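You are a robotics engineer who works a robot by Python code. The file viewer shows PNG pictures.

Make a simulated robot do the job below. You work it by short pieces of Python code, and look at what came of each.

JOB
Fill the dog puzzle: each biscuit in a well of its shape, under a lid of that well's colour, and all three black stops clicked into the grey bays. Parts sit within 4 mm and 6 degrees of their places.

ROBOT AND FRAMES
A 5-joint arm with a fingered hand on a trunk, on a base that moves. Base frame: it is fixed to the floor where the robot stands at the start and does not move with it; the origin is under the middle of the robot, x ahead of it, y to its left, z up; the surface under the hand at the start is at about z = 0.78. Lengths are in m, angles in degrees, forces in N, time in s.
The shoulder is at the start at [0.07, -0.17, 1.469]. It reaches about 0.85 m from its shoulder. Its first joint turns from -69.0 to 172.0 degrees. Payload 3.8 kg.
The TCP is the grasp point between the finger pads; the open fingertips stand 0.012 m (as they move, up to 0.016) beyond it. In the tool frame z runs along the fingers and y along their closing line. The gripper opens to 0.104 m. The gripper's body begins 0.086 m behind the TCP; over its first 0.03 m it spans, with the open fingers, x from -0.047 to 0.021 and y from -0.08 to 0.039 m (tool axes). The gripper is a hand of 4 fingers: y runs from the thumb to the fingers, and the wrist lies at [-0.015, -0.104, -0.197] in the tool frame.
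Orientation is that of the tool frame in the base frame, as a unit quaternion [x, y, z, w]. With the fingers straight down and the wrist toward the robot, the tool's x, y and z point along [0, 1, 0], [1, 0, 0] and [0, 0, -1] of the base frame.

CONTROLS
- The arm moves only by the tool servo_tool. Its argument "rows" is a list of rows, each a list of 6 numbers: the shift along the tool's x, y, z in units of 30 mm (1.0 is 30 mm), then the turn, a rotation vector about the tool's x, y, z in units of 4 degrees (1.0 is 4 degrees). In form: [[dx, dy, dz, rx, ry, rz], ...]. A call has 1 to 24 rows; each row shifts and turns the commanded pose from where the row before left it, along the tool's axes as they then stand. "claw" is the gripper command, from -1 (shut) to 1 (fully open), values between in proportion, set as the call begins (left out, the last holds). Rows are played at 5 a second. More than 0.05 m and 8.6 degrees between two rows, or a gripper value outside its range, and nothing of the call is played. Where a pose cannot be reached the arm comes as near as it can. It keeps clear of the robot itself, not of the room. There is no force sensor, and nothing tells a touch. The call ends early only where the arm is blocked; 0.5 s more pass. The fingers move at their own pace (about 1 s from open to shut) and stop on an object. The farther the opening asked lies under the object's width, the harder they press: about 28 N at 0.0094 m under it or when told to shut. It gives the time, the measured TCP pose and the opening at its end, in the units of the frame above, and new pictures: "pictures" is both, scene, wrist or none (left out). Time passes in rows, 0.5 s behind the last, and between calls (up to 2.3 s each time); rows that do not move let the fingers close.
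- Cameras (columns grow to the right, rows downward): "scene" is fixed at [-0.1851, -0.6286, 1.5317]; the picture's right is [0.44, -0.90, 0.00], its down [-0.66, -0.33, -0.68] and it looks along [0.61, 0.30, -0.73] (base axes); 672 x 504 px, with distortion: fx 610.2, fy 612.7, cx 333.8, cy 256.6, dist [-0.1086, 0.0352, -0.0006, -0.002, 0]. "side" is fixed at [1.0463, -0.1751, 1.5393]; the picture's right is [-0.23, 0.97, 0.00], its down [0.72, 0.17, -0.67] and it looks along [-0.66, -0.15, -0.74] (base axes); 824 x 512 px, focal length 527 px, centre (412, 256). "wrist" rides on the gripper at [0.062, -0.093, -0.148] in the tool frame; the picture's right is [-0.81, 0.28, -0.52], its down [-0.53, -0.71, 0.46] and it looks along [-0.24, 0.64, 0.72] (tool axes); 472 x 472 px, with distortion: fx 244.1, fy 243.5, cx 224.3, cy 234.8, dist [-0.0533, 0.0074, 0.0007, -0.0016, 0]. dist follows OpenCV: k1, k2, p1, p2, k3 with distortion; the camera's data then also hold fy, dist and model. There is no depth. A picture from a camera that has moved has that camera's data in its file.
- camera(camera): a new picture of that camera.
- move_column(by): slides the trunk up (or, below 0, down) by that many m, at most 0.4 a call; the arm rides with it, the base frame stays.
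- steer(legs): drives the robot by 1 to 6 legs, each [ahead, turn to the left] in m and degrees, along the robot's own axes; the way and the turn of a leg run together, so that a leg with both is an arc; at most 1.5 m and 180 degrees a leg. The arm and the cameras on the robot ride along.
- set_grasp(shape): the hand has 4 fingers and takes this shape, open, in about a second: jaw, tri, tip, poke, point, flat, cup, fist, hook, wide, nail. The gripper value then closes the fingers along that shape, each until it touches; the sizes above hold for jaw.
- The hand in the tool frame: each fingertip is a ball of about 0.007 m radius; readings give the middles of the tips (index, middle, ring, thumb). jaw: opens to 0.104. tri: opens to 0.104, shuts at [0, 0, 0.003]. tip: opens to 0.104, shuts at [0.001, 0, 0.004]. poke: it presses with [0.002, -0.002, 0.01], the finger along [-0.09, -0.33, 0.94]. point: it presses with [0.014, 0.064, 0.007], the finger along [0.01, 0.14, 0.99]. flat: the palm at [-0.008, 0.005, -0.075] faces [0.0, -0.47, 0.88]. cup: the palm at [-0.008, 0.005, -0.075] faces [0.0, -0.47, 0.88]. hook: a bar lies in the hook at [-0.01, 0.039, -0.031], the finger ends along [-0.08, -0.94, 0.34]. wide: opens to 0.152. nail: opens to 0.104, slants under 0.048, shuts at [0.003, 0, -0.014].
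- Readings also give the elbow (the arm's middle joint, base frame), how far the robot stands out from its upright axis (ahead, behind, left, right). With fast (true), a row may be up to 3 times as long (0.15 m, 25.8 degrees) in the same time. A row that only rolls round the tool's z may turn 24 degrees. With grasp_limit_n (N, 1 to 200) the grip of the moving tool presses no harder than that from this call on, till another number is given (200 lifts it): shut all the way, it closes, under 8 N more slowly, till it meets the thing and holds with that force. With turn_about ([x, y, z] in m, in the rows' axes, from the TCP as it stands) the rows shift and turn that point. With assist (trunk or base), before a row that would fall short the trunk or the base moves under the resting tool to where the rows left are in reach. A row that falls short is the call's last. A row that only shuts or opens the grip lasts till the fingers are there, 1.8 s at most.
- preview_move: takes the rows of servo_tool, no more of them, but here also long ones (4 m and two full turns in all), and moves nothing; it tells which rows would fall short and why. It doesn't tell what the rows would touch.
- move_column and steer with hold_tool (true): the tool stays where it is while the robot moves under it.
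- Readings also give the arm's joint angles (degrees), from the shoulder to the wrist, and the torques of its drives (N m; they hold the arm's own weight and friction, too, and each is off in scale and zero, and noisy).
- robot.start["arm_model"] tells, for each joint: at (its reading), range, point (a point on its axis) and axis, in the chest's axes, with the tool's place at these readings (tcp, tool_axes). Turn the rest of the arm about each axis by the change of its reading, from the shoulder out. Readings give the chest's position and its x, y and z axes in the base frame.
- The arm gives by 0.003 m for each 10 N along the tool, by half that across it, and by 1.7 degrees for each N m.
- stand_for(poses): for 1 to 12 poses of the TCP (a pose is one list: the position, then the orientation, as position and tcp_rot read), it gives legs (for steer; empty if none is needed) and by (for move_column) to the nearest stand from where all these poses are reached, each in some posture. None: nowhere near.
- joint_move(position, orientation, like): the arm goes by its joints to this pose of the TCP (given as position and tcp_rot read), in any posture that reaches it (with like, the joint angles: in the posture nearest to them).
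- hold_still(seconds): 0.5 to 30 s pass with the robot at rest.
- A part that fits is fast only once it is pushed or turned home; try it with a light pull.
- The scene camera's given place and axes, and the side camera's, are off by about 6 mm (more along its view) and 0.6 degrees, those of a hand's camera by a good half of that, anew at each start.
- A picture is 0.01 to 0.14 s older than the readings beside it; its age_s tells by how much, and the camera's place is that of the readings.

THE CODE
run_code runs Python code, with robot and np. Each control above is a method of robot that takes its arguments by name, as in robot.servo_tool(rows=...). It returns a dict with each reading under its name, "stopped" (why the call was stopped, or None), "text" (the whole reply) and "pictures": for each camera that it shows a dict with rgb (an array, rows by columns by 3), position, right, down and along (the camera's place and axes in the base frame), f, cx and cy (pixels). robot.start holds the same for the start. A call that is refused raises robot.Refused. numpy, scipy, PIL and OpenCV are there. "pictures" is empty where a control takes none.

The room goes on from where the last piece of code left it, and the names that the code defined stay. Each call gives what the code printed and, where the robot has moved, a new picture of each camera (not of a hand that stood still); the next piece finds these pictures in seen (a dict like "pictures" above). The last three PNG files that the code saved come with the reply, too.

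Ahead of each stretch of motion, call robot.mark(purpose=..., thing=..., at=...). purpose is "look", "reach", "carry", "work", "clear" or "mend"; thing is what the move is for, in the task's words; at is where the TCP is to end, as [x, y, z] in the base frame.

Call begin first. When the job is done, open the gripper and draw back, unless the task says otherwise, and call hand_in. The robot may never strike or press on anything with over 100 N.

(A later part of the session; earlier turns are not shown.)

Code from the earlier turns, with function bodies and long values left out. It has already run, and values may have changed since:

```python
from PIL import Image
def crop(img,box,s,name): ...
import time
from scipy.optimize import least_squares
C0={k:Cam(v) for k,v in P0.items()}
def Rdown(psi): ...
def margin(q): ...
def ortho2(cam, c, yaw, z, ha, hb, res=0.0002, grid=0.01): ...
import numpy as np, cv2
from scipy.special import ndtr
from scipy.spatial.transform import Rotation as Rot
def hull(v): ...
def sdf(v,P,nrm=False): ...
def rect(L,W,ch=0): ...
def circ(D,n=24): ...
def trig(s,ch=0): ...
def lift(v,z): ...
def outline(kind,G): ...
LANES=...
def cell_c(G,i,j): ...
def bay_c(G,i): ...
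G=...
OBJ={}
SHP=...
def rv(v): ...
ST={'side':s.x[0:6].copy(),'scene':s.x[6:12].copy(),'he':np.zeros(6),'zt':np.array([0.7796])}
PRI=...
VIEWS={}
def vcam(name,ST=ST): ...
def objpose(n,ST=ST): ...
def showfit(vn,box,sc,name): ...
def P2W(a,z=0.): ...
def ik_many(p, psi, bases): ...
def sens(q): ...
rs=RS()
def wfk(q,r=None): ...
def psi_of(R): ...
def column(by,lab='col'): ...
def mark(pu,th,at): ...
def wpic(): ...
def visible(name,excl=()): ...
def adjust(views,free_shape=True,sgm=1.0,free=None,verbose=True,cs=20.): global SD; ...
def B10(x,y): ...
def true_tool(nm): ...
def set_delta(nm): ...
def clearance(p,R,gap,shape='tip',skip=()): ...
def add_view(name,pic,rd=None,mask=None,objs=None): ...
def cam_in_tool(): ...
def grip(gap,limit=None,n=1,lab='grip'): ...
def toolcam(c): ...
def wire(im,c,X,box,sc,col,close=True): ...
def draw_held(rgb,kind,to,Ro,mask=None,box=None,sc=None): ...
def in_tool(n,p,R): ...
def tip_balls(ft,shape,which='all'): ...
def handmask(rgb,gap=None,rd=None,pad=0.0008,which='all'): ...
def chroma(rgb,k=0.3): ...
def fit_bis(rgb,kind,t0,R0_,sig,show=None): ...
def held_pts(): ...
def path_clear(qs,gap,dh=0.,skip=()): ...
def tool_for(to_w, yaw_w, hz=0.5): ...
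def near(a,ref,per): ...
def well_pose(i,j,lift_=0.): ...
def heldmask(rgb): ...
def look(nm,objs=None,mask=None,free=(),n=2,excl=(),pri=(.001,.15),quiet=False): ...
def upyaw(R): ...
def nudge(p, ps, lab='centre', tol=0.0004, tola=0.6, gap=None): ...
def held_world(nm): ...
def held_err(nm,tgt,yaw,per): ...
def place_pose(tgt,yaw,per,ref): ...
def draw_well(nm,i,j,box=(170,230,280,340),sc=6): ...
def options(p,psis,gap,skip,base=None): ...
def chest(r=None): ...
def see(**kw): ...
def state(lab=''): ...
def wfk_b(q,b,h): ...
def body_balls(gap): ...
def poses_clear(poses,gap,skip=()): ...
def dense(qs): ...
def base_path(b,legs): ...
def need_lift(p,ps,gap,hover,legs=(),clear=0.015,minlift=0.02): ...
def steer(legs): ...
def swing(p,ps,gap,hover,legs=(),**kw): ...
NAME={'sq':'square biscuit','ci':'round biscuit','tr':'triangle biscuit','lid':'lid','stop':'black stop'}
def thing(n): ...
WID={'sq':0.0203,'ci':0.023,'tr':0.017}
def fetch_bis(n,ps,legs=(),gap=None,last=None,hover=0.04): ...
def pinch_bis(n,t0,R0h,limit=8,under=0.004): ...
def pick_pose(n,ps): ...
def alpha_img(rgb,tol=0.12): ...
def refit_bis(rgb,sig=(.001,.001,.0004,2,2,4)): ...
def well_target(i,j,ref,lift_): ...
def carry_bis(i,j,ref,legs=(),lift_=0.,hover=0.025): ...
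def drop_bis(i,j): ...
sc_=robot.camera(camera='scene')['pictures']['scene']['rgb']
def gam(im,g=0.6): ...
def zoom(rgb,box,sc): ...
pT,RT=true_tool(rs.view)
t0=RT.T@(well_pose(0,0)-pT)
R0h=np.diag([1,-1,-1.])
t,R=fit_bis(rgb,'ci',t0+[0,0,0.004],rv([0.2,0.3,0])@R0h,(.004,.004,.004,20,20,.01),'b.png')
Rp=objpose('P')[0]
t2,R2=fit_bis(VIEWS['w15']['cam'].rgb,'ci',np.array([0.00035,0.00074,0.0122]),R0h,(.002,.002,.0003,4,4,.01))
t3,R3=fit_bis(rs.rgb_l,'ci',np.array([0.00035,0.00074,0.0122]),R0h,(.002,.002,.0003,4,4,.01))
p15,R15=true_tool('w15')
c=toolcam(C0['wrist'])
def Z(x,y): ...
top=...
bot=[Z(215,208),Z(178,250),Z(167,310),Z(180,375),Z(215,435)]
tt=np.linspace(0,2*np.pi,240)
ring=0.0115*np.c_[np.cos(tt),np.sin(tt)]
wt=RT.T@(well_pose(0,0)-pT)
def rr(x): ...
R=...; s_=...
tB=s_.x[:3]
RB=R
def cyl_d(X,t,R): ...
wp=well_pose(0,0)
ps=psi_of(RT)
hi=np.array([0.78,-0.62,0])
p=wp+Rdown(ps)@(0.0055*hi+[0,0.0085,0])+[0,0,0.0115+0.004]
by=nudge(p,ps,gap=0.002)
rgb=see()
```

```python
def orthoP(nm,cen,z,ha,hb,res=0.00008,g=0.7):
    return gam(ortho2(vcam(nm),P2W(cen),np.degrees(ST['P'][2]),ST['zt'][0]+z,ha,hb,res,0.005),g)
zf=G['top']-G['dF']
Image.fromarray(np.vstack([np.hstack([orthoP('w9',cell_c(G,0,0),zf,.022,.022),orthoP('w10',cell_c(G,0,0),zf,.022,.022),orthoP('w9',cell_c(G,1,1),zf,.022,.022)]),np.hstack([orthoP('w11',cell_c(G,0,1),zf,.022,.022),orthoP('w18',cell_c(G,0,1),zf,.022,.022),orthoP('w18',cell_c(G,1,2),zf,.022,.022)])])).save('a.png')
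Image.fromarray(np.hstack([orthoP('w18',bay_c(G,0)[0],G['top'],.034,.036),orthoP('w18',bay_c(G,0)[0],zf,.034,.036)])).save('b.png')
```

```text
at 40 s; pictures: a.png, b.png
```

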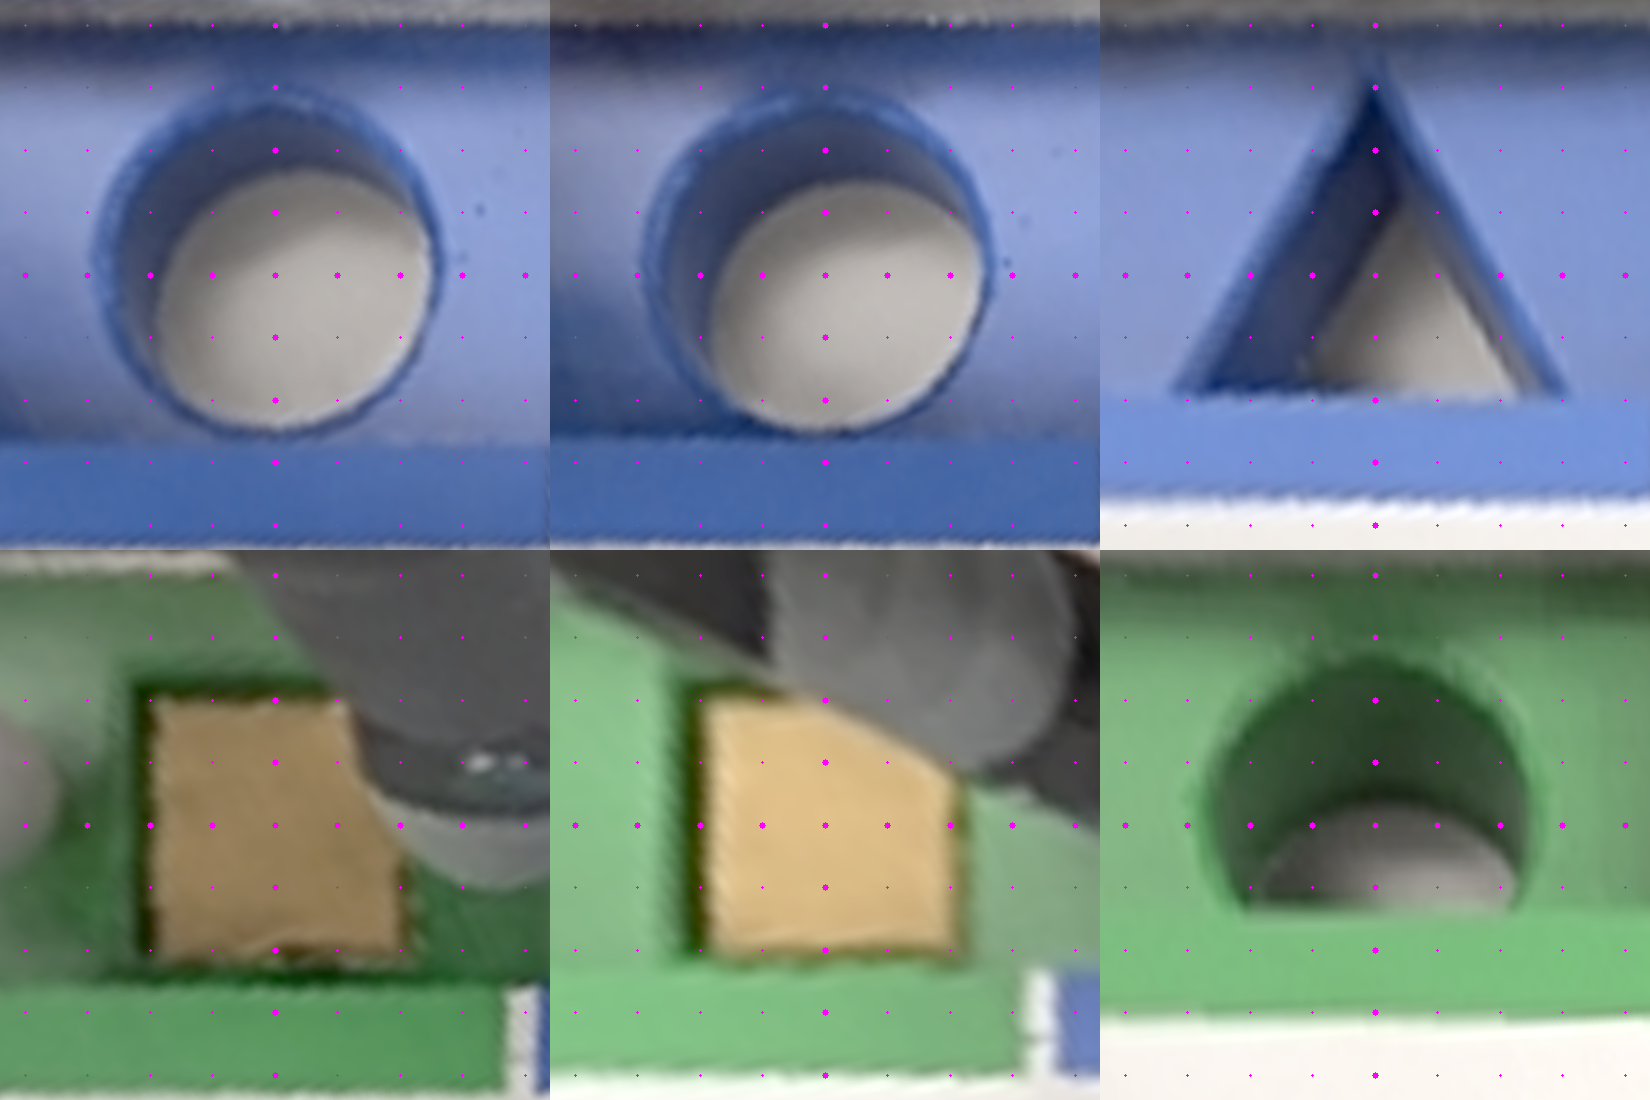

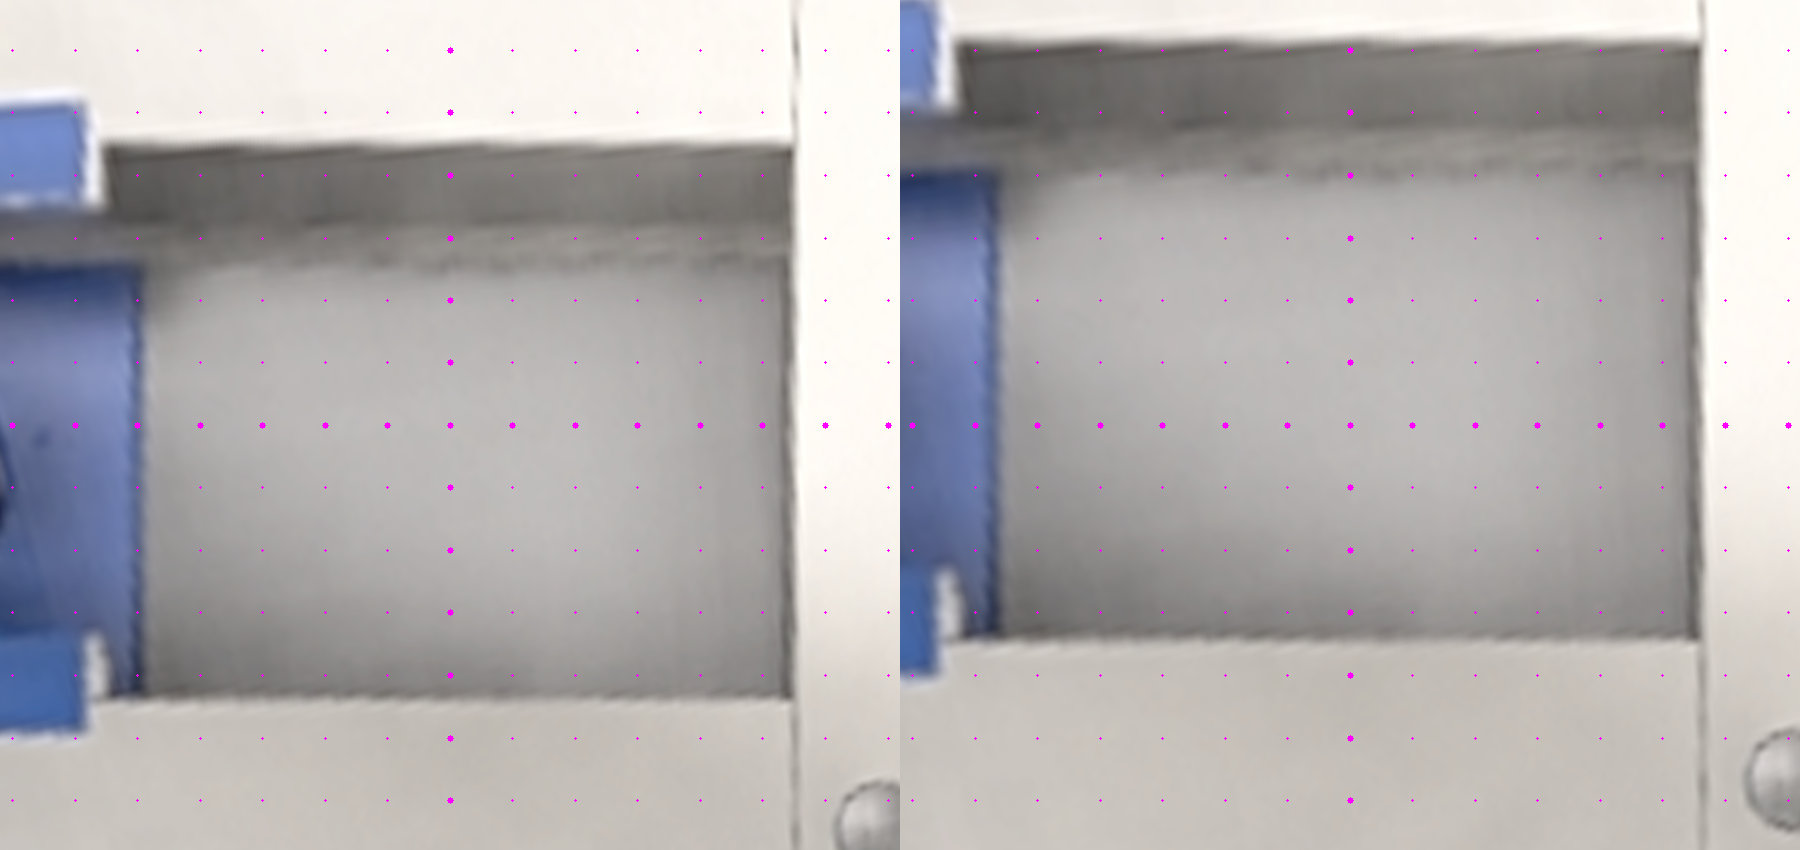

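```python
src3='''
def well_o(kind,G,e=0.):
    if kind=='sq': return rect(G['wsq']+2*e,G['wsq']+2*e)
    if kind=='ci': return circ(G['wci']+2*e)
    return trig(G['wtr']+2*np.sqrt(3)*e)+[G['wtrO'],0]
def lane_layers(i,G,pr,P,sg,sc):
    ln=LANES[i]; c0=np.array([ln['k']*G['pitch'],0]); zt=G['top']; zf=zt-G['dF']; zw=zf-G['dW']
    bc,bl=bay_c(G,i)
    def op(z): return np.maximum(sdf(pr(lift(rect(G['lipW'],G['inL'])+c0,z)),P),sdf(pr(lift(rect(G['bayW'],bl)+bc,z)),P))
    do=op(zt); co=ndtr(do/sg)
    df,nf=sdf(pr(lift(rect(G['bayW'],G['inL'])+c0,zf)),P,True); cv=ndtr(np.minimum(do,df)/sg)
    dt=sdf(pr(lift(rect(G['tW'],G['inL'])+c0,zf)),P); cf=ndtr(np.minimum(do,dt)/sg)
    dm=np.minimum(do,np.maximum(op(zt-0.45*G['dF']),df)); cm=ndtr(dm/sg)
    L=[]; white=1-co; Q=(P-P.mean(0))/P.std(0).max()
    for j in range(3):
        c=cell_c(G,i,j); cs=ndtr(sdf(pr(lift(rect(G['strW'],G['strL'])+c,zt)),P)/sg)*(1-co); L+=[cs,cs*Q[:,0],cs*Q[:,1]]; white=white-cs
    L+=[white*Q[:,0]**a*Q[:,1]**b for a in range(4) for b in range(4-a)]
    isb=ndtr(sdf(pr(lift(rect(0.08,bl+0.002)+bc,zt)),P)/sg)
    for w in (co-cm,cm-cv,cv-cf):
        for b in (isb,1-isb): L+=[w*b,w*b*nf[:,0],w*b*nf[:,1]]
    ao=np.exp(-np.maximum(dt,0)/(sc*0.006)); rest=cf.copy()
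    for j in range(3):
        c=cell_c(G,i,j); ex=0.01 if j==2 else 0; k=ln['wells'][j]
        tile=cf*ndtr(sdf(pr(lift(rect(0.08,G['cell']+ex)+c+[0,ln['s']*ex/2],zf)),P)/sg); rest=rest-tile
        dc=np.minimum(sdf(pr(lift(well_o(k,G,G['wch'])+c,zf)),P),do); o=well_o(k,G)+c
        dr,nr=sdf(pr(lift(o,zf-G['wcd'])),P,True); dr=np.minimum(dr,dc); db,nb=sdf(pr(lift(o,zw)),P,True)
        cc=ndtr(dc/sg); cr=ndtr(dr/sg); cb=ndtr(np.minimum(dr,db)/sg); w=cr-cb; t=tile-cc; u=cc-cr
        Lj=[t,t*ao,t*Q[:,0],t*Q[:,1],u,u*nr[:,0],u*nr[:,1],w,w*nb[:,0],w*nb[:,1],cb,cb*np.exp(-np.maximum(db,0)/(sc*0.004))]
        L+=Lj
    L+=[rest,rest*ao,rest*Q[:,0],rest*Q[:,1]]
    return np.array(L).T
'''
exec(src3); open('vis3.py','w').write(src3)
G.pop('chW',None); G.pop('dM',None)
G.update(dF=.0100,dW=.0135,wsq=.0226,wci=.0253,wtr=.0312,wch=.0013,wcd=.0015,tW=.038); G0=dict(G)
SHP['puz']=['inL','pitch','cell','bayW','lipW','strW','strL','top','dF','dW','wsq','wci','wtr','wtrO','wch','wcd','tW']
rs.filled=[(0,1),(0,0)]
def fillmask(nm,cells):
    v=VIEWS[nm]; c=vcam(nm); Ro,to=objpose('P'); m=np.zeros(v['cam'].rgb.shape[:2],np.uint8)
    for i,j in cells:
        o=well_o(LANES[i]['wells'][j],G,0.0022)+cell_c(G,i,j); X=np.vstack([lift(o,G['top']-G['dF']+dz) for dz in (0,0.003)])@Ro.T+to
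        if (((X-c.p)@c.R)[:,2]<0.05).any(): continue
        q_=(X-c.p)@c.R
        if (np.hypot(q_[:,0],q_[:,1])/q_[:,2]).max()>1.9: continue
        cv2.fillConvexPoly(m,np.round(hull(c.proj(X))).astype(np.int32),1)
    return m>0
for nm,cells in (('w11',[(0,1)]),('w12',[(0,1)]),('w13',[(0,1)]),('w14',[(0,1)]),('w18',rs.filled)): VIEWS[nm]['mask']=VIEWS[nm]['mask']|fillmask(nm,cells)
BV=['side0','scene0','w0','w1','w2','w4','w8','w9','w10','w12','w13','w14','w18']
t0_=time.time()
for i in range(6): info=adjust(BV)
print(time.time()-t0_)
for k in ['he','zt','P']: print(k,ST[k],SD[k])
for v in BV[2:]: print(v,np.round(ST['v_'+v][:3]*1000,1),np.round(np.degrees(ST['v_'+v][3:]),2))
print({k:round(G[k]*1000,2) for k in G}); print(cam_in_tool()[0])
showfit('w9',(90,190,350,472),3.2,'b.png')
```

```text
step 50.5 mean rms 7.88 141
step 32.2 mean rms 7.8 141
step 17.4 mean rms 7.76 141
step 11.4 mean rms 7.75 141
step 7.0 mean rms 7.74 141
step 13.5 mean rms 7.74 141
267.4963893890381
he [-0.001   0.0021  0.0011  0.003   0.009   0.001 ] [0.0003 0.0003 0.0005 0.0011 0.0011 0.0014]
zt [0.782] [0.0006]
P [ 0.4356 -0.2913 -0.3118] [0.0005 0.0005 0.0018]
w0 [-0.8 -0.1 -0.2] [ 0.08 -0.19 -0.02]
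w1 [ 0.  -0.5  0.6] [ 0.09 -0.04 -0.09]
w2 [ 1.9  0.6 -1.3] [ 0.   -0.03  0.02]
w4 [ 0.8 -0.1  0.2] [-0.03  0.11  0.05]
w8 [-2.3 -0.  -1.1] [ 0.06 -0.29  0.11]
w9 [ 0.7 -0.8 -1.5] [ 0.07 -0.04  0.04]
w10 [-0.5 -0.2  0.3] [ 0.1  -0.07 -0.04]
w12 [-0.1 -0.1  0.2] [-0.01 -0.03  0.  ]
w13 [-2.6 -0.6  1.1] [-0.01  0.03  0.09]
w14 [-0.1  0.4  1.3] [-0.17  0.16  0.01]
w18 [0.8 0.9 1.7] [-0.11  0.16 -0.15]
{'lidL': 49.63, 'lidW': 43.62, 'lidC': 2.87, 'lidT': 4.47, 'lidH': 27.08, 'stL': 54.54, 'stW': 43.41, 'stC': 2.54, 'stT': 8.84, 'stH': 30.66, 'kD': 16.68, 'sq': 20.39, 'ci': 23.1, 'tr': 27.86, 'trC': 0.5, 'bT': 11.02, 'inL': 206.64, 'pitch': 61.84, 'cell': 50.3, 'bayW': 44.63, 'lipW': 33.91, 'strW': 50.44, 'strL': 47.98, 'top': 27.6, 'dF': 10.22, 'dW': 14.59, 'wsq': 23.02, 'wci': 25.62, 'wtr': 31.01, 'wtrO': -3.22, 'wch': 0.98, 'wcd': 1.16, 'tW': 38.29}
[ 0.0636 -0.0926 -0.1454]
at 40 s; pictures: b.png
```

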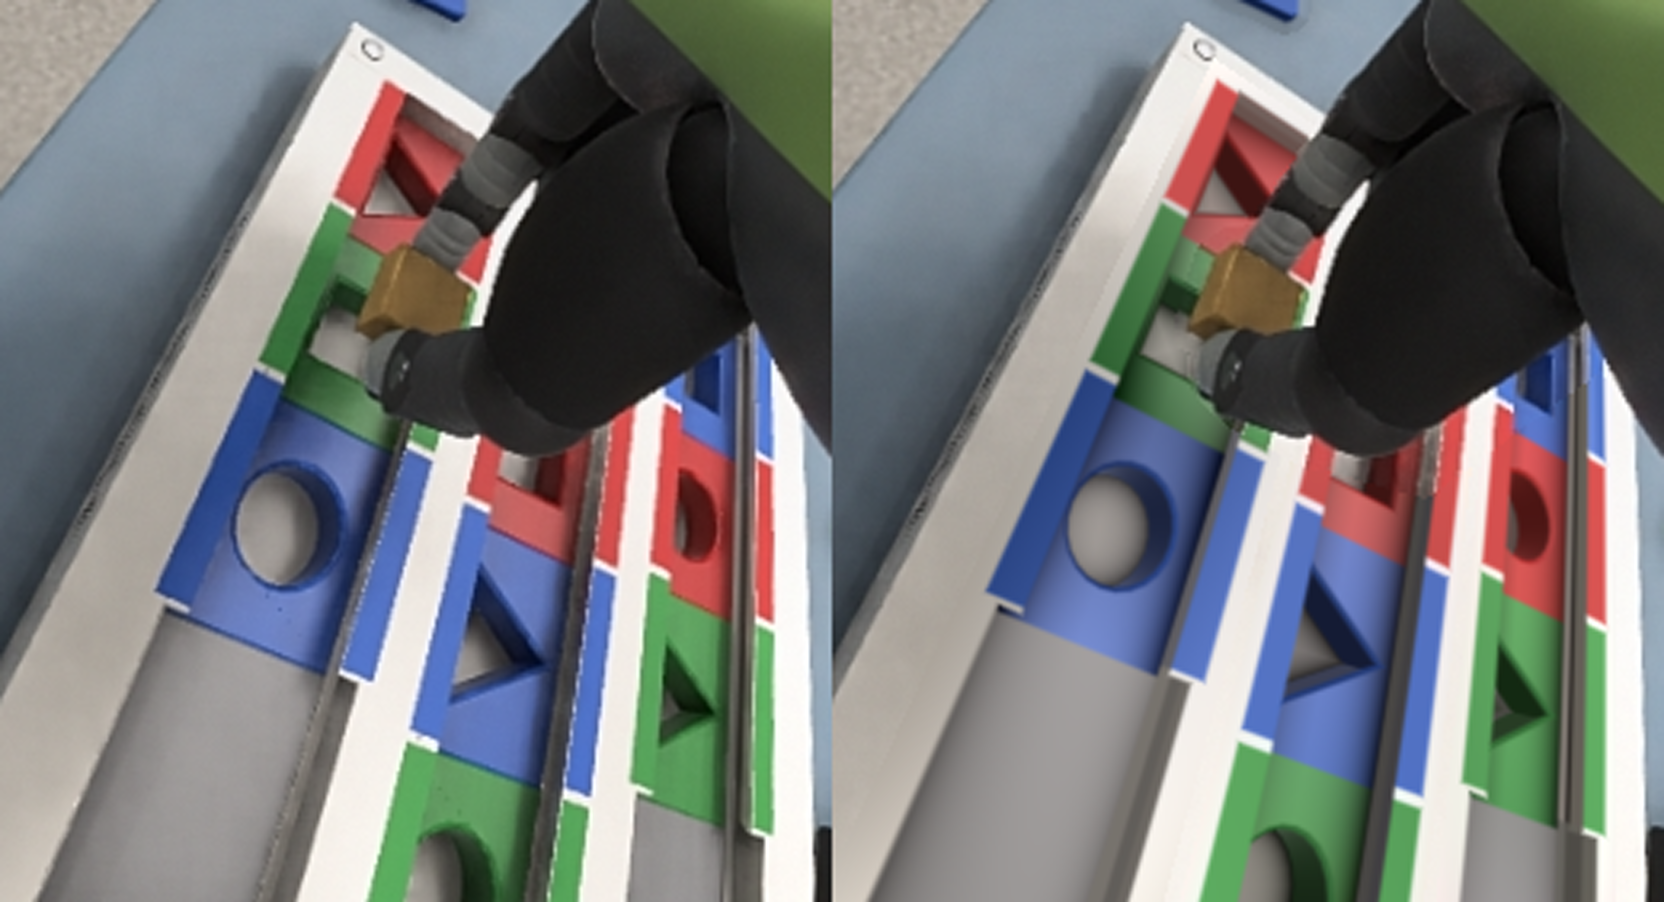

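```python
G0=dict(G)
def pick_pose(n,ps):
    k=OBJ[n]['kind']; zt=ST['zt'][0]; c=np.r_[ST[n][:2],zt+0.0108]
    if k=='sq': ps=near(np.degrees(ST[n][2]),ps,90)
    if k=='tr':
        a=near(np.degrees(ST[n][2]),ps-90,120); ps=a+90; c[:2]+=0.003*np.array([np.cos(np.radians(a)),np.sin(np.radians(a))])
    return c,ps
def look(nm,objs=None,mask=None,free=(),n=2,excl=(),pri=(.001,.15),quiet=False):
    pic=wpic(); add_view(nm,pic,rs.r,mask=heldmask(pic['rgb']) if mask is None else mask); PRI['v_'+nm]=np.r_[[pri[0]]*3,[np.radians(pri[1])]*3]
    VIEWS[nm]['mask']=VIEWS[nm]['mask']|fillmask(nm,rs.filled)|extramask(nm)
    VIEWS[nm]['objs']=visible(nm,excl) if objs is None else objs
    for sgm in (3,2,1.4)+(1,)*n: info=adjust([nm],False,sgm,free=['v_'+nm]+(list(free) if sgm==1 else []),cs=30 if sgm>1 else 20,verbose=False)
    print(' ',nm,' '.join('%s:%.0f'%(i[1]+('' if i[2] is None else str(i[2])),i[3]) for i in info),end=' | '); set_delta(nm); return pic['rgb']
def extramask(nm): return False
def set_delta(nm):
    p,R=true_tool(nm); pc,Rc=wfk(rs.q); rs.dp=p-pc; rs.dR=R@Rc.T
    print('true',p,'psi %.2f'%psi_of(R),'-cmd',np.round(rs.dp*1000,1),np.round(np.degrees(Rot.from_matrix(rs.dR).as_rotvec()),2))
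rs.dp0=np.array([-0.0001,-0.0003,0.0008]); WID['tr']=0.0169
t0,R0h=fetch_bis('T3',8,last='round biscuit')
if abs(t0[0]-0.003)<0.002 and abs(t0[1])<0.003 and t0[2]<0.012: pinch_bis('T3',t0,R0h,limit=4,under=0.004)
crop(robot.camera(camera='side')['pictures']['side']['rgb'],(380,210,520,300),6,'b.png')
```

```text
T3 clearance [(18.9, 'R3'), (54.3, 'K3')]
[col] t 42 [ 0.3685 -0.2874  0.92  ] psi 61.9 err [ 0.5 -1.4 -1.6] h 1.293 gap 0.0002
[swing] t 46 [ 0.3162 -0.5716  0.8305] psi 8.3 err [ 0.4 -0.1 -0.8] h 1.293 gap 0.0347
  w19 K3:9 G2:9 B2:6 B3:6 S1:8 S2:7 T2:8 T3:8 P0:8 P1:9 P2:9 | true [ 0.3152 -0.5711  0.8321] psi 8.32 -cmd [-0.6  0.4  0.7] [ 0.12 -0.17 -0.07]
correction mm [ 0.52 -0.65] deg 0.07
[col] t 47 [ 0.3168 -0.5711  0.7928] psi 8.3 err [1.  0.4 0.5] h 1.254 gap 0.0347
  w20 K3:8 G2:9 B2:6 B3:6 S1:7 T2:7 T3:7 P0:7 P1:8 P2:9 | true [ 0.3151 -0.5712  0.7932] psi 8.44 -cmd [-0.7  0.2  0.8] [ 0.14 -0.04  0.05]
part in tool [ 2.4  0.5 11.2] yaw err 0.0
[grip] t 48 [ 0.317  -0.5711  0.7928] psi 8.3 err [1.2 0.4 0.5] h 1.254 gap 0.0153
[0.0011, 0.0123, 0.0048] [-0.009, -0.0042, -0.0473] [-0.0001, -0.0135, 0.0031]
held tr t mm [ 5.12 -0.23 11.36] change [ 2.96 -0.13  0.09] [ 0.6  -1.8   0.73] sd [0.21 0.26 0.2 ] [0.56 0.46 0.32] rms 5.7
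at 48 s; pictures: scene, wrist, side, a.png, b.png
```

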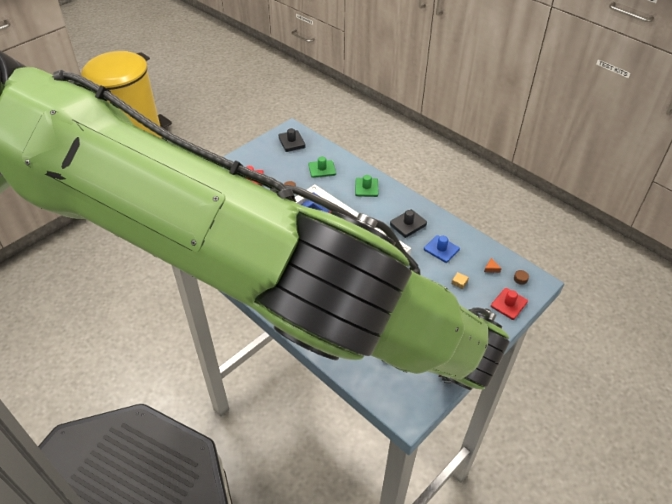

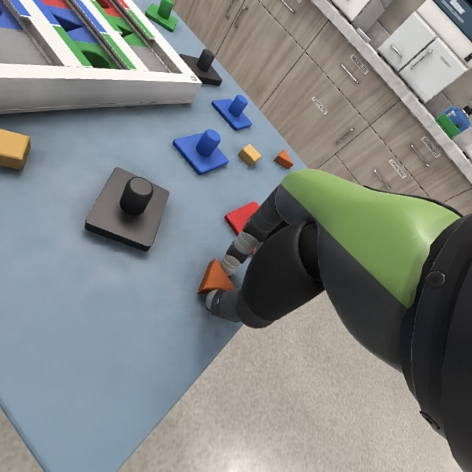

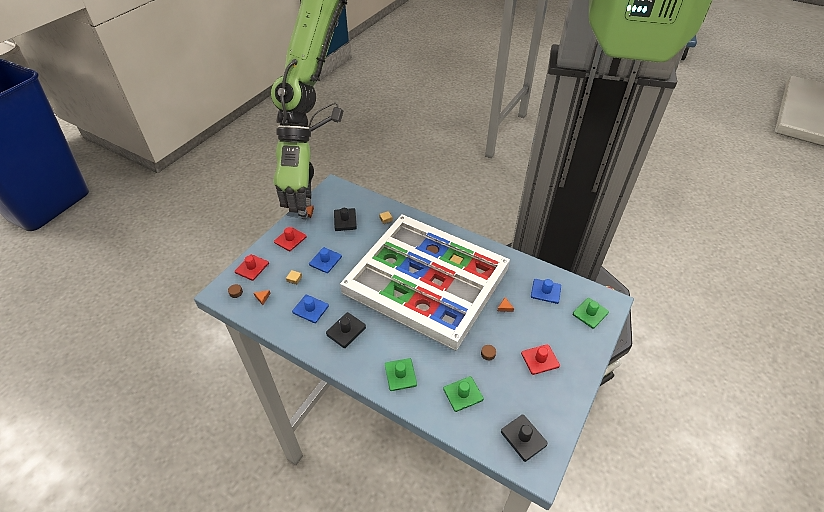

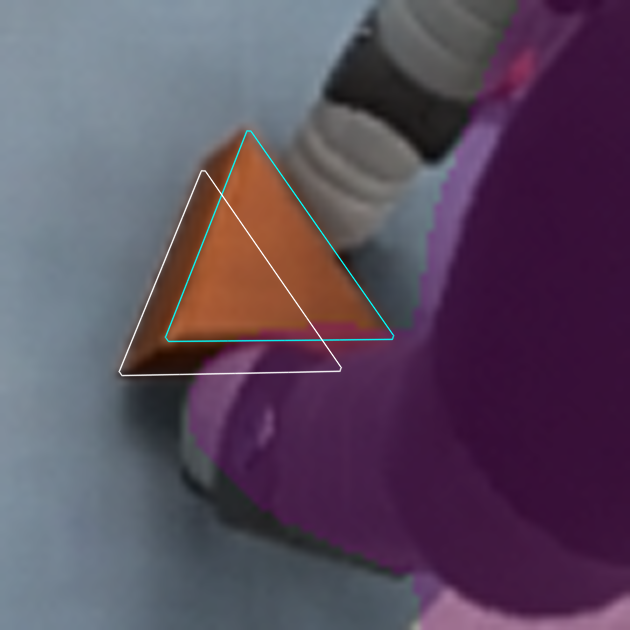

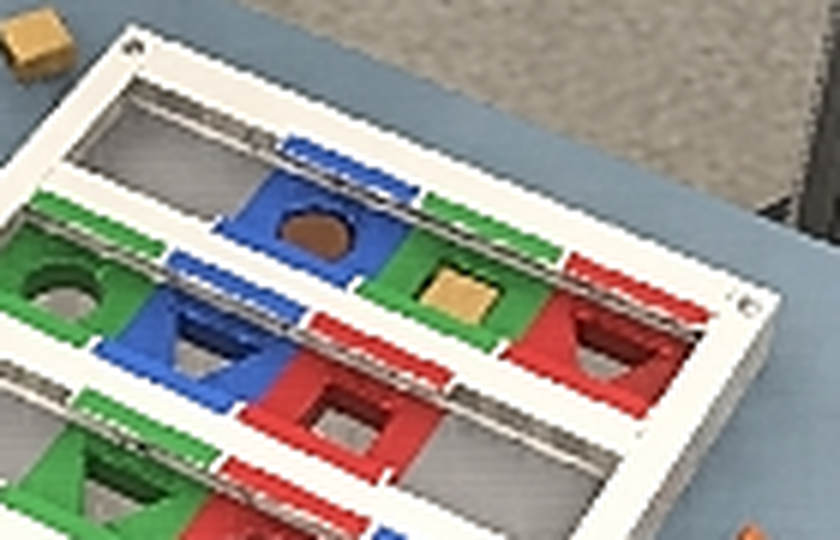

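```python
def refit_bis(rgb,sig=(.0015,.001,.0002,3,3,4),show=None):
    h=rs.held; sig=list(sig)
    if h['kind']=='ci': sig[5]=0.01
    return fit_bis(rgb,h['kind'],h['t'],h['R'],sig,show)
t,R=refit_bis(wpic()['rgb'],(.002,.001,.0002,.5,.5,4))
mark('carry','triangle biscuit',well_pose(1,1,0.011))
column(0.010); print(rs.r['fingertips'])
t,R=refit_bis(wpic()['rgb'],(.002,.001,.002,4,4,4),'a.png')
```

```text
held tr t mm [ 5.13 -0.17 11.47] change [0.05 0.06 0.08] [ 0.11 -0.29  0.1 ] sd [0.21 0.26 0.19] [0.4  0.35 0.3 ] rms 5.7
[col] t 49 [ 0.3158 -0.5717  0.801 ] psi 8.3 err [-0.  -0.2 -1.3] h 1.264 gap 0.0117
[[0.001, 0.0128, 0.0038], [-0.0079, -0.0038, -0.0484], [-0.0246, -0.0065, -0.0559], [-0.0001, -0.0135, 0.0031]]
held tr t mm [ 6.88 -1.25 12.15] change [ 1.72 -0.3   0.87] [ 5.17  0.33 -0.64] sd [0.5  0.71 1.11] [1.47 1.82 0.86] rms 13.5
at 49 s; pictures: scene, wrist, side, a.png
```

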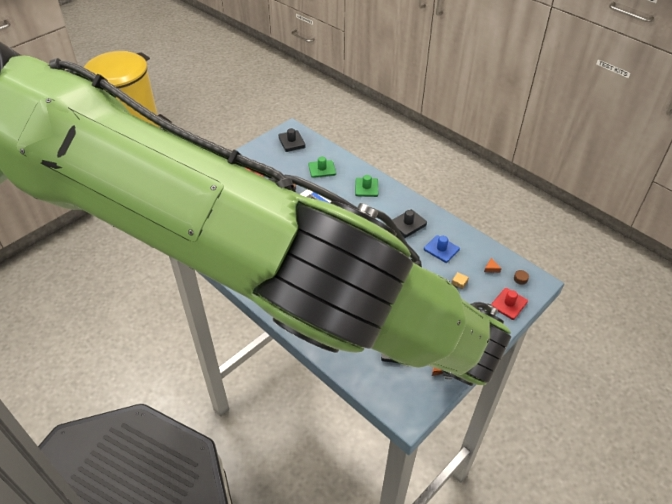

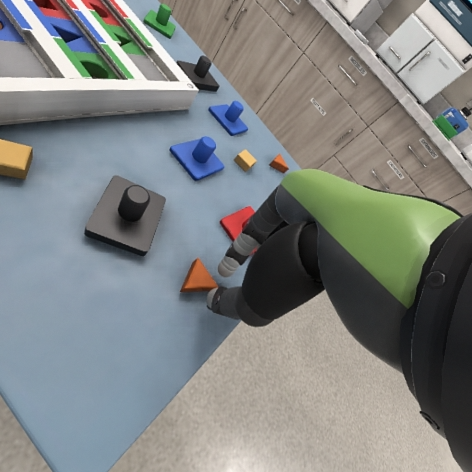

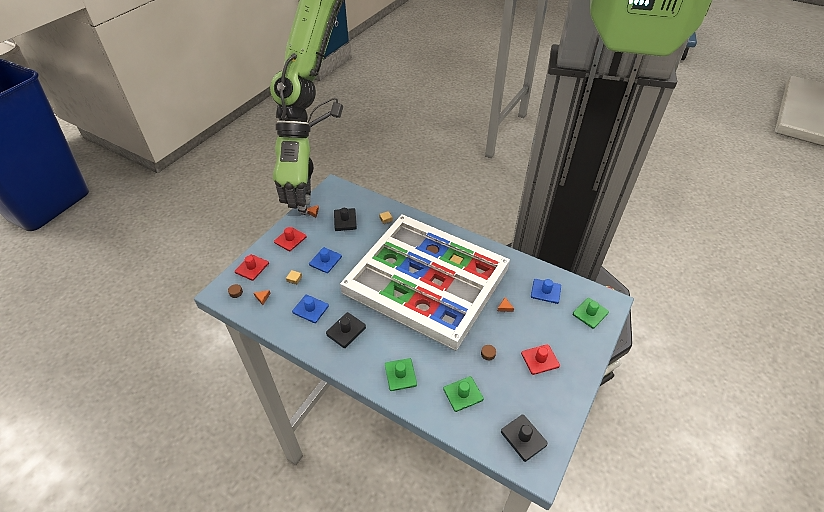

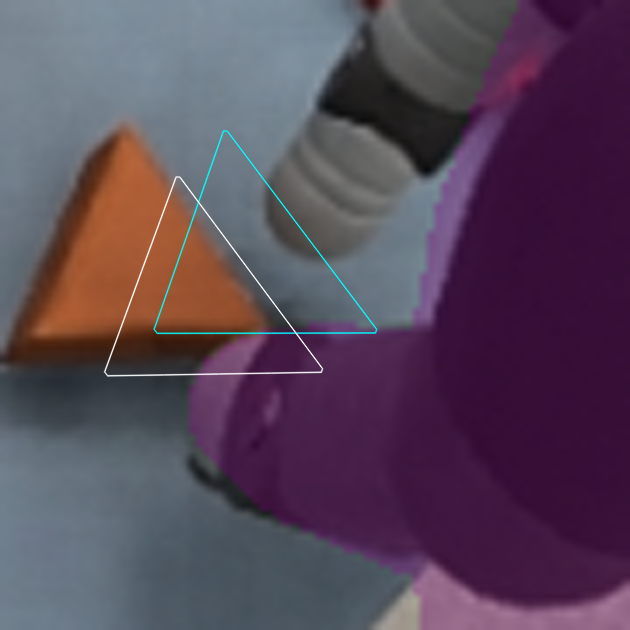

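```python
rs.held=None
def respawn(n,x):
    # keep the old pose under another name for the old pictures
    k=sum(1 for m in OBJ if m.startswith(n+'_')); old=n+'_%d'%k; OBJ[old]=dict(OBJ[n],gone=True); ST[old]=ST[n].copy()
    for v in VIEWS.values():
        if v['objs'] and n in v['objs']: v['objs']=[old if o==n else o for o in v['objs']]
    ST[n]=np.array(x,float); OBJ[n]['gone']=False
see(); c=vcam(rs.view)
vt=np.array([c.onz(np.array([180+x/7-.5,240+y/7-.5]),ST['zt'][0]+0.0105) for x,y in((128,125),(28,337),(268,328))]); cc=vt.mean(0); e=vt-cc
respawn('T3',[cc[0],cc[1],np.angle(np.sum(np.exp(3j*np.arctan2(e[:,1],e[:,0]))))/3]); print(ST['T3'],ST['T3_0'])
VIEWS[rs.view]['objs'].append('T3'); VIEWS[rs.view]['mask']=handmask(c.rgb,pad=0.0005)
add_view('sideT3',robot.camera(camera='side')['pictures']['side'],objs=['T3'])
for i in range(5): info=adjust([rs.view],False,1.5 if i<2 else 1,free=['T3'],verbose=False)
print(ST['T3'][:2],np.degrees(ST['T3'][2]),info)
def tab(lab,p,psis,ths_,gap,skip=()):
    for ps in psis:
        H,Q=ik_many(p,ps,[[0,0,t_] for t_ in ths_])
        print(lab,'psi %.0f'%ps,' '.join('%d:(h%.2f m%.0f s%.1f)'%(t_,h,margin(q),np.linalg.norm(sens(q)[:2])) for t_,h,q in zip(ths_,H,Q) if not np.isnan(h)),clearance(p,ps,gap,rs.r['shape'],skip)[0])
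ths_=[0,10,15,20,25]; yP=np.degrees(ST['P'][2]); zt=ST['zt'][0]
for n in('T3','T2','T1'):
    a=np.degrees(ST[n][2]); tab(n+' (apex %.0f)'%a,np.r_[ST[n][:2],zt+0.011],[near(a,0,60)+k for k in(-60,0,60,120)],ths_,0.036,[n])
for i,j in((1,1),(2,0),(0,2)): tab('w%d%d'%(i,j),well_pose(i,j,0.021),yP+np.array([0,60,120]),ths_,0.03)
tab('S2',np.r_[ST['S2'][:2],zt+0.011],[near(np.degrees(ST['S2'][2]),-50,90)],ths_,0.032,['S2'])
tab('S1',np.r_[ST['S1'][:2],zt+0.011],[near(np.degrees(ST['S1'][2]),0,90)],ths_,0.032,['S1'])
tab('C2',np.r_[ST['C2'][:2],zt+0.011],[-15,0,10],ths_,0.033,['C2']); tab('C1',np.r_[ST['C1'][:2],zt+0.011],[20,40,60,80,100],ths_,0.033,['C1'])
tab('w12',well_pose(1,2,0.016),[35,45,55],ths_,0.029); tab('w10',well_pose(1,0,0.012),[72],ths_,0.027); tab('w22',well_pose(2,2,0.016),[-18,72],ths_,0.027); tab('w21',well_pose(2,1,0.012),[55,72,90],ths_,0.029)
```

```text
w21 K3:9 G2:10 B2:6 B3:6 S1:8 T2:7 P0:7 P1:8 P2:8 | true [ 0.3147 -0.5707  0.8035] psi 8.35 -cmd [-1.1  0.7  1.1] [ 0.05 -0.02 -0.04]
[ 0.3115 -0.5555  0.6742] [ 0.3153 -0.5688  0.6701]
[ 0.3117 -0.5558] 39.989693597358475 [('w21', 'T3', None, 7.1)]
T3 (apex 40) psi -80  (8.9, 'K3')
T3 (apex 40) psi -20 0:(h1.28 m13 s0.8) 10:(h1.35 m19 s1.1) 15:(h1.39 m24 s1.2) 20:(h1.43 m29 s1.3) 25:(h1.45 m27 s1.1) (22.8, 'R3')
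T3 (apex 40) psi 40 0:(h1.22 m7 s0.9) 10:(h1.26 m6 s0.8) 15:(h1.27 m6 s0.9) 20:(h1.29 m7 s0.9) 25:(h1.29 m7 s1.0) (25.4, 'K3')
T3 (apex 40) psi 100  (7.0, 'K3')
T2 (apex 25) psi -35  (17.4, 'S1')
T2 (apex 25) psi 25 10:(h1.06 m15 s2.5) 15:(h1.09 m14 s2.2) 20:(h1.12 m13 s2.2) 25:(h1.14 m13 s2.3) (17.4, 'R2')
T2 (apex 25) psi 85  (5.8, 'C2')
T2 (apex 25) psi 145  (14.9, 'S1')
T1 (apex -48) psi -48  (4.3, 'P')
T1 (apex -48) psi 12 15:(h1.13 m7 s0.3) 20:(h1.15 m8 s0.4) 25:(h1.17 m9 s0.6) (7.2, 'P')
T1 (apex -48) psi 72 10:(h1.00 m11 s3.7) 15:(h1.10 m22 s1.6) 20:(h1.16 m15 s1.1) 25:(h1.20 m11 s0.9) (-7.8, 'P')
T1 (apex -48) psi 132 15:(h1.01 m2 s6.1) 20:(h1.13 m9 s1.7) 25:(h1.18 m2 s1.1) (6.6, 'P')
w11 psi -18 10:(h1.23 m2 s0.3) 15:(h1.25 m6 s0.6) 20:(h1.39 m32 s3.6) (-0.2, 'P')
w11 psi 42 0:(h1.17 m18 s1.1) 10:(h1.25 m11 s0.8) 15:(h1.28 m10 s0.7) 20:(h1.31 m9 s0.6) 25:(h1.34 m9 s0.6) (0.9, 'P')
w11 psi 102 0:(h1.11 m12 s2.2) 10:(h1.21 m2 s0.9) (0.2, 'P')
w20 psi -18 20:(h1.27 m2 s0.3) 25:(h1.29 m6 s0.7) (-0.2, 'P')
w20 psi 42 0:(h1.10 m21 s1.6) 10:(h1.20 m14 s0.9) 15:(h1.24 m12 s0.8) 20:(h1.27 m11 s0.7) 25:(h1.30 m10 s0.7) (0.9, 'P')
w20 psi 102 10:(h1.15 m7 s1.5) 15:(h1.19 m3 s1.1) (0.2, 'P')
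w02 psi -18 20:(h1.24 m7 s1.5) (-0.2, 'P')
w02 psi 42 0:(h1.07 m7 s2.2) 10:(h1.18 m12 s1.1) 15:(h1.22 m12 s1.0) 20:(h1.26 m10 s1.0) 25:(h1.29 m9 s0.9) (0.9, 'P')
w02 psi 102 10:(h1.17 m12 s1.4) 15:(h1.21 m6 s1.0) 20:(h1.25 m1 s0.7) (0.2, 'P')
S2 psi -54 0:(h1.28 m23 s1.2) 10:(h1.27 m5 s2.5) (17.0, 'P')
S1 psi -7 0:(h1.15 m11 s0.8) 10:(h1.21 m10 s0.8) 15:(h1.24 m11 s0.8) 20:(h1.27 m13 s0.9) 25:(h1.29 m15 s1.0) (10.9, 'B3')
C2 psi -15 0:(h1.07 m6 s1.6) 10:(h1.13 m6 s1.4) 15:(h1.15 m6 s1.4) 20:(h1.17 m7 s1.5) 25:(h1.18 m8 s1.6) (5.1, 'R2')
C2 psi 0 0:(h0.99 m13 s3.1) 10:(h1.08 m11 s2.1) 15:(h1.11 m11 s2.0) 20:(h1.13 m11 s2.0) 25:(h1.15 m11 s2.2) (5.7, 'R2')
C2 psi 10 10:(h1.04 m13 s3.2) 15:(h1.07 m12 s2.9) 20:(h1.09 m12 s3.0) 25:(h1.10 m12 s3.4) (7.1, 'R2')
C1 psi 20 15:(h1.10 m7 s0.7) 20:(h1.14 m13 s0.5) 25:(h1.17 m11 s0.5) (19.0, 'P')
C1 psi 40 10:(h0.95 m1 s3.6) 15:(h1.06 m14 s1.4) 20:(h1.11 m19 s1.0) 25:(h1.16 m16 s0.9) (11.9, 'P')
C1 psi 60 15:(h1.01 m14 s2.5) 20:(h1.09 m22 s1.4) 25:(h1.15 m17 s1.0) (8.1, 'P')
C1 psi 80 20:(h1.06 m21 s2.0) 25:(h1.12 m17 s1.3) (7.8, 'P')
C1 psi 100 20:(h1.00 m15 s3.8) 25:(h1.10 m15 s1.7) (10.8, 'P')
w12 psi 35 0:(h1.20 m15 s0.9) 10:(h1.27 m11 s0.7) 15:(h1.30 m10 s0.6) 20:(h1.33 m10 s0.6) 25:(h1.35 m10 s0.6) (-2.9, 'P')
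w12 psi 45 0:(h1.19 m14 s1.0) 10:(h1.26 m9 s0.7) 15:(h1.29 m8 s0.6) 20:(h1.31 m8 s0.6) 25:(h1.34 m7 s0.5) (-0.9, 'P')
w12 psi 55 0:(h1.18 m14 s1.0) 10:(h1.25 m8 s0.7) 15:(h1.28 m6 s0.6) 20:(h1.30 m5 s0.5) 25:(h1.32 m5 s0.5) (-2.2, 'P')
w10 psi 72 0:(h1.06 m15 s2.7) 10:(h1.19 m12 s1.0) 15:(h1.23 m8 s0.8) 20:(h1.26 m6 s0.6) 25:(h1.28 m4 s0.5) (1.0, 'P')
w22 psi -18  (-5.2, 'P')
w22 psi 72 10:(h1.08 m19 s2.1) 15:(h1.15 m17 s1.3) 20:(h1.19 m13 s1.0) 25:(h1.23 m10 s0.8) (-2.5, 'P')
w21 psi 55 0:(h0.95 m9 s8.1) 10:(h1.15 m18 s1.2) 15:(h1.20 m14 s0.9) 20:(h1.23 m11 s0.8) 25:(h1.26 m10 s0.7) (1.0, 'P')
w21 psi 72 10:(h1.13 m17 s1.4) 15:(h1.18 m12 s1.1) 20:(h1.22 m9 s0.9) 25:(h1.25 m7 s0.7) (1.0, 'P')
w21 psi 90 10:(h1.10 m16 s1.8) 15:(h1.16 m10 s1.2) 20:(h1.20 m6 s1.0) 25:(h1.23 m4 s0.8) (1.0, 'P')
at 49 s; pictures: none, as the robot has not moved
```

```python
def pick_pose(n,ps):
    k=OBJ[n]['kind']; zt=ST['zt'][0]; c=np.r_[ST[n][:2],zt+0.0108]
    if k=='sq': ps=near(np.degrees(ST[n][2]),ps,90)
    if k=='tr':
        ps=near(np.degrees(ST[n][2]),ps,60); a=near(np.degrees(ST[n][2]),ps,120); sg=1 if abs(a-ps)<1 else -1
        c[:2]+=sg*0.0039*np.array([np.cos(np.radians(ps)),np.sin(np.radians(ps))])
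    return c,ps
WID['tr']=0.0237
def fetch_bis(n,ps,legs=(),gap=None,last=None,hover=0.035,purpose='reach'):
    k=OBJ[n]['kind']; gap=gap or WID[k]+0.011; p,ps=pick_pose(n,ps); print(n,'clearance',clearance(p,ps,gap,skip=[n]))
    dh=need_lift(p,ps,gap,hover,legs); mark('clear' if purpose=='reach' else purpose,last or thing(n),wfk(rs.q)[0]+[0,0,dh]); column(dh)
    mark(purpose,thing(n),p); swing(p,ps,gap,hover,legs)
    see(); p,ps=pick_pose(n,ps); column(nudge(p,ps,tol=0.0013 if k=='sq' else 0.0009,tola=1.5))
    see(); pT,RT=true_tool(rs.view); t0,R0h=in_tool(n,pT,RT); e=RT.T@(p-pT); print('part in tool',np.round(t0*1000,1),'target in tool',np.round(e*1000,1),'yaw err',round(psi_of(RT)-ps,1))
    return t0,R0h,(abs(e[0])<0.0015 and abs(e[1])<0.003 and e[2]<0.0011)
def pinch_bis(n,t0,R0h,limit=6,under=0.004):
    k=OBJ[n]['kind']; grip(WID[k]-under,limit); rgb=wpic()['rgb']; rs.rgb_g=rgb
    t,R=fit_bis(rgb,k,t0,R0h,(.002,.002,.0001,.5,.5,0.01 if k=='ci' else 10),'a.png'); rs.held=dict(kind=k,t=t,R=R,n=n); OBJ[n]['gone']=True
t0,R0h,ok=fetch_bis('T3',-20,purpose='mend')
if ok: pinch_bis('T3',t0,R0h)
```

```text
T3 clearance [(26.7, 'R3'), (30.4, 'K3')]
[col] t 50 [ 0.3154 -0.5729  0.8526] psi 8.3 err [-0.4 -1.4 -1.7] h 1.316 gap 0.0119
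[swing] t 52 [ 0.3071 -0.5553  0.8263] psi -20.0 err [-1.1 -1.2 -0.8] h 1.316 gap 0.0324
  w22 K3:7 R2:7 R3:6 B2:6 B3:6 C2:5 S1:7 T2:7 T3:8 P2:8 | true [ 0.3077 -0.5537  0.8279] psi -20.03 -cmd [-0.5  0.4  0.9] [-0.26  0.21 -0.02]
correction mm [ 0.38 -0.72] deg 0.02
[col] t 53 [ 0.3097 -0.5544  0.792 ] psi -20.1 err [ 1.6 -0.2 -0.1] h 1.281 gap 0.0331
  w23 K3:7 R2:7 R3:6 B2:6 B3:6 C2:7 S1:7 T2:7 T3:6 | true [ 0.3086 -0.5539  0.7928] psi -19.96 -cmd [0.5 0.2 0.7] [-0.16 -0.1   0.06]
part in tool [-0.6  3.5 10.8] target in tool [-0.7 -0.4  0. ] yaw err 0.0
[grip] t 54 [ 0.3103 -0.5542  0.7936] psi -20.0 err [ 2.  -0.1  1.5] h 1.281 gap 0.0237
[-0.0001, 0.0201, 0.0046] [-0.0083, -0.0032, -0.0478] [-0.0002, -0.0189, 0.0027]
held tr t mm [-1.08  3.87 10.79] change [-0.28  0.34  0.02] [-0.48 -1.1   0.56] sd [0.21 0.23 0.1 ] [0.44 0.4  0.43] rms 5.3
at 54 s; pictures: scene, wrist, side, a.png
```

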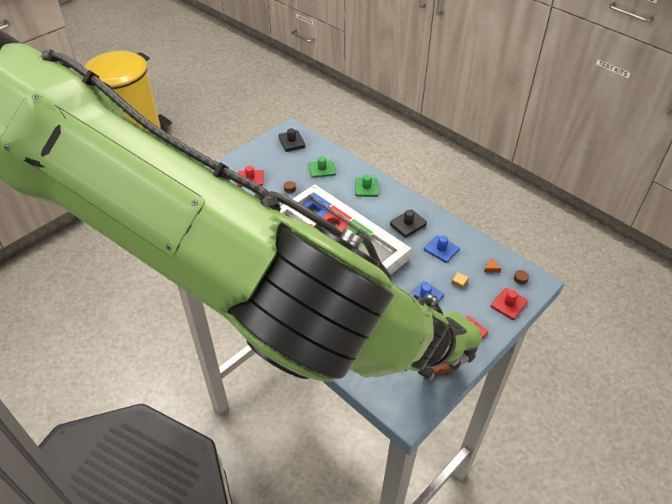

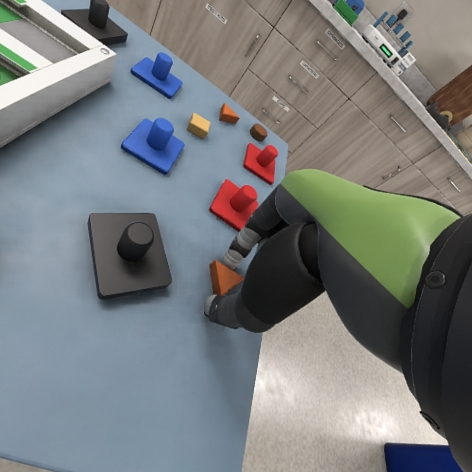

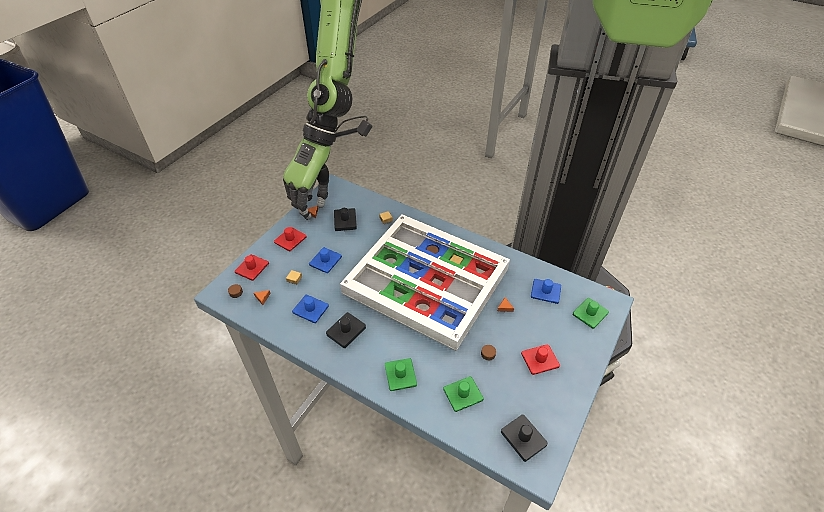

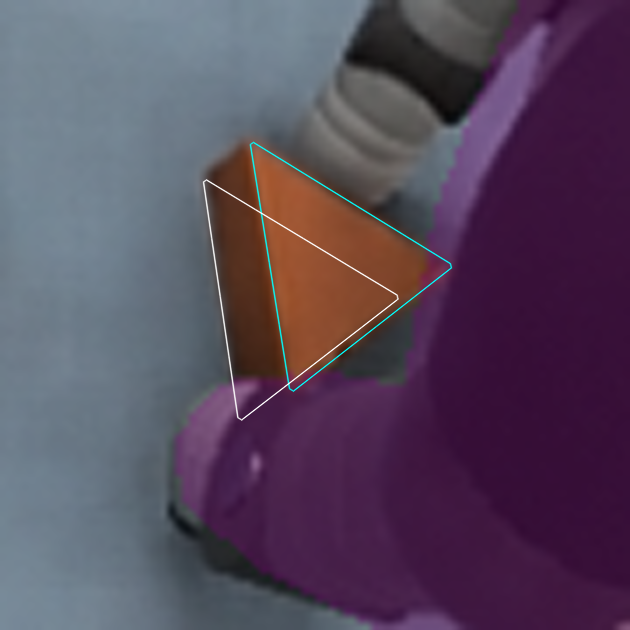

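```python
def place_pose(tgt,yaw,per,ref,f=0.3):
    h=rs.held; ps=near(yaw-upyaw(Rdown(0)@h['R']),ref,per) if per else ref; R=Rdown(ps)
    t=outline(h['kind'],G)[1]; return np.array(tgt)+[0,0,t*f]-R@(h['t']+h['R']@[0,0,t*f]),ps
def held_world(nm,f=0.3):
    p,R=true_tool(nm); h=rs.held; t=outline(h['kind'],G)[1]; Ro=R@h['R']; return p+R@(h['t']+h['R']@[0,0,t*f])-[0,0,t*f],upyaw(Ro),Ro
def well_target(i,j,ref,lift_):
    k=rs.held['kind']; assert LANES[i]['wells'][j]==k; yP=np.degrees(ST['P'][2]); per={'sq':90,'tr':120,'ci':0}[k]; tgt=well_pose(i,j)
    p,ps=place_pose(tgt,yP,per,ref); p[2]=tgt[2]+0.0114+lift_
    g=WID[k]+0.005
    while clearance(p,ps,g)[0][0]<0.35: p[2]+=0.0003
    return p,ps,tgt,yP,per or 360
def lift_bis(i,j,ref,legs=(),lift_=0.,hover=0.022):
    p,ps,tgt,yP,per=well_target(i,j,ref,lift_); print('tips over floor mm %.1f'%((p[2]-tgt[2]-0.011)*1000)); th=NAME[rs.held['kind']]
    mark('carry',th,p); column(need_lift(p,ps,None,hover,legs,minlift=0.03))
    rs.rgb_l=wpic()['rgb']; t0=rs.held['t']; rs.held['t'],rs.held['R']=refit_bis(rs.rgb_l,show='a.png')
    return np.linalg.norm(rs.held['t']-t0)<0.0018
def over_well(i,j,ref,legs=(),lift_=0.,hover=0.022):
    p,ps,tgt,yP,per=well_target(i,j,ref,lift_); mark('carry',NAME[rs.held['kind']],p); swing(p,ps,None,hover,legs)
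    rgb=see(); held_err(rs.view,tgt,yP,per)
    column(nudge(p,ps,tol=0.0005,tola=1.0))
    rgb=see(); e,ey=held_err(rs.view,tgt,yP,per); b=(175,235,275,335)
    Image.fromarray(gam(np.hstack([draw_held(rs.rgb_l,rs.held['kind'],rs.held['t'],rs.held['R'],box=b,sc=6),draw_well(rs.view,i,j,box=b,sc=6)]),0.75)).save('a.png'); return e,ey
def drop_bis(i,j):
    k=rs.held['kind']; mark('clear',NAME[k],wfk(rs.q)[0]); grip(WID[k]+0.005); rs.held=None; rs.filled.append((i,j))
    add_view('tmp',wpic(),rs.r); ST['v_tmp']=ST['v_'+rs.view].copy(); VIEWS['tmp']['cam'].p=VIEWS[rs.view]['cam'].p; VIEWS['tmp']['cam'].R=VIEWS[rs.view]['cam'].R
    Image.fromarray(gam(draw_well('tmp',i,j,box=(165,235,275,335),sc=6),0.75)).save('b.png')
print(np.abs(wpic()['rgb'].astype(int)-rs.rgb_g)[240:330,180:270].mean())
if lift_bis(1,1,42): over_well(1,1,42)
```

```text
5.47679012345679
tips over floor mm 10.0
[col] t 55 [ 0.3078 -0.555   0.8195] psi -20.0 err [-0.3 -0.8 -2.6] h 1.311 gap 0.019
held tr t mm [-4.11  5.1  10.63] change [-2.9   1.09 -0.06] [-1.57  0.32  2.49] sd [0.44 0.43 0.2 ] [2.61 2.44 2.12] rms 5.8
at 55 s; pictures: scene, wrist, side, a.png
```

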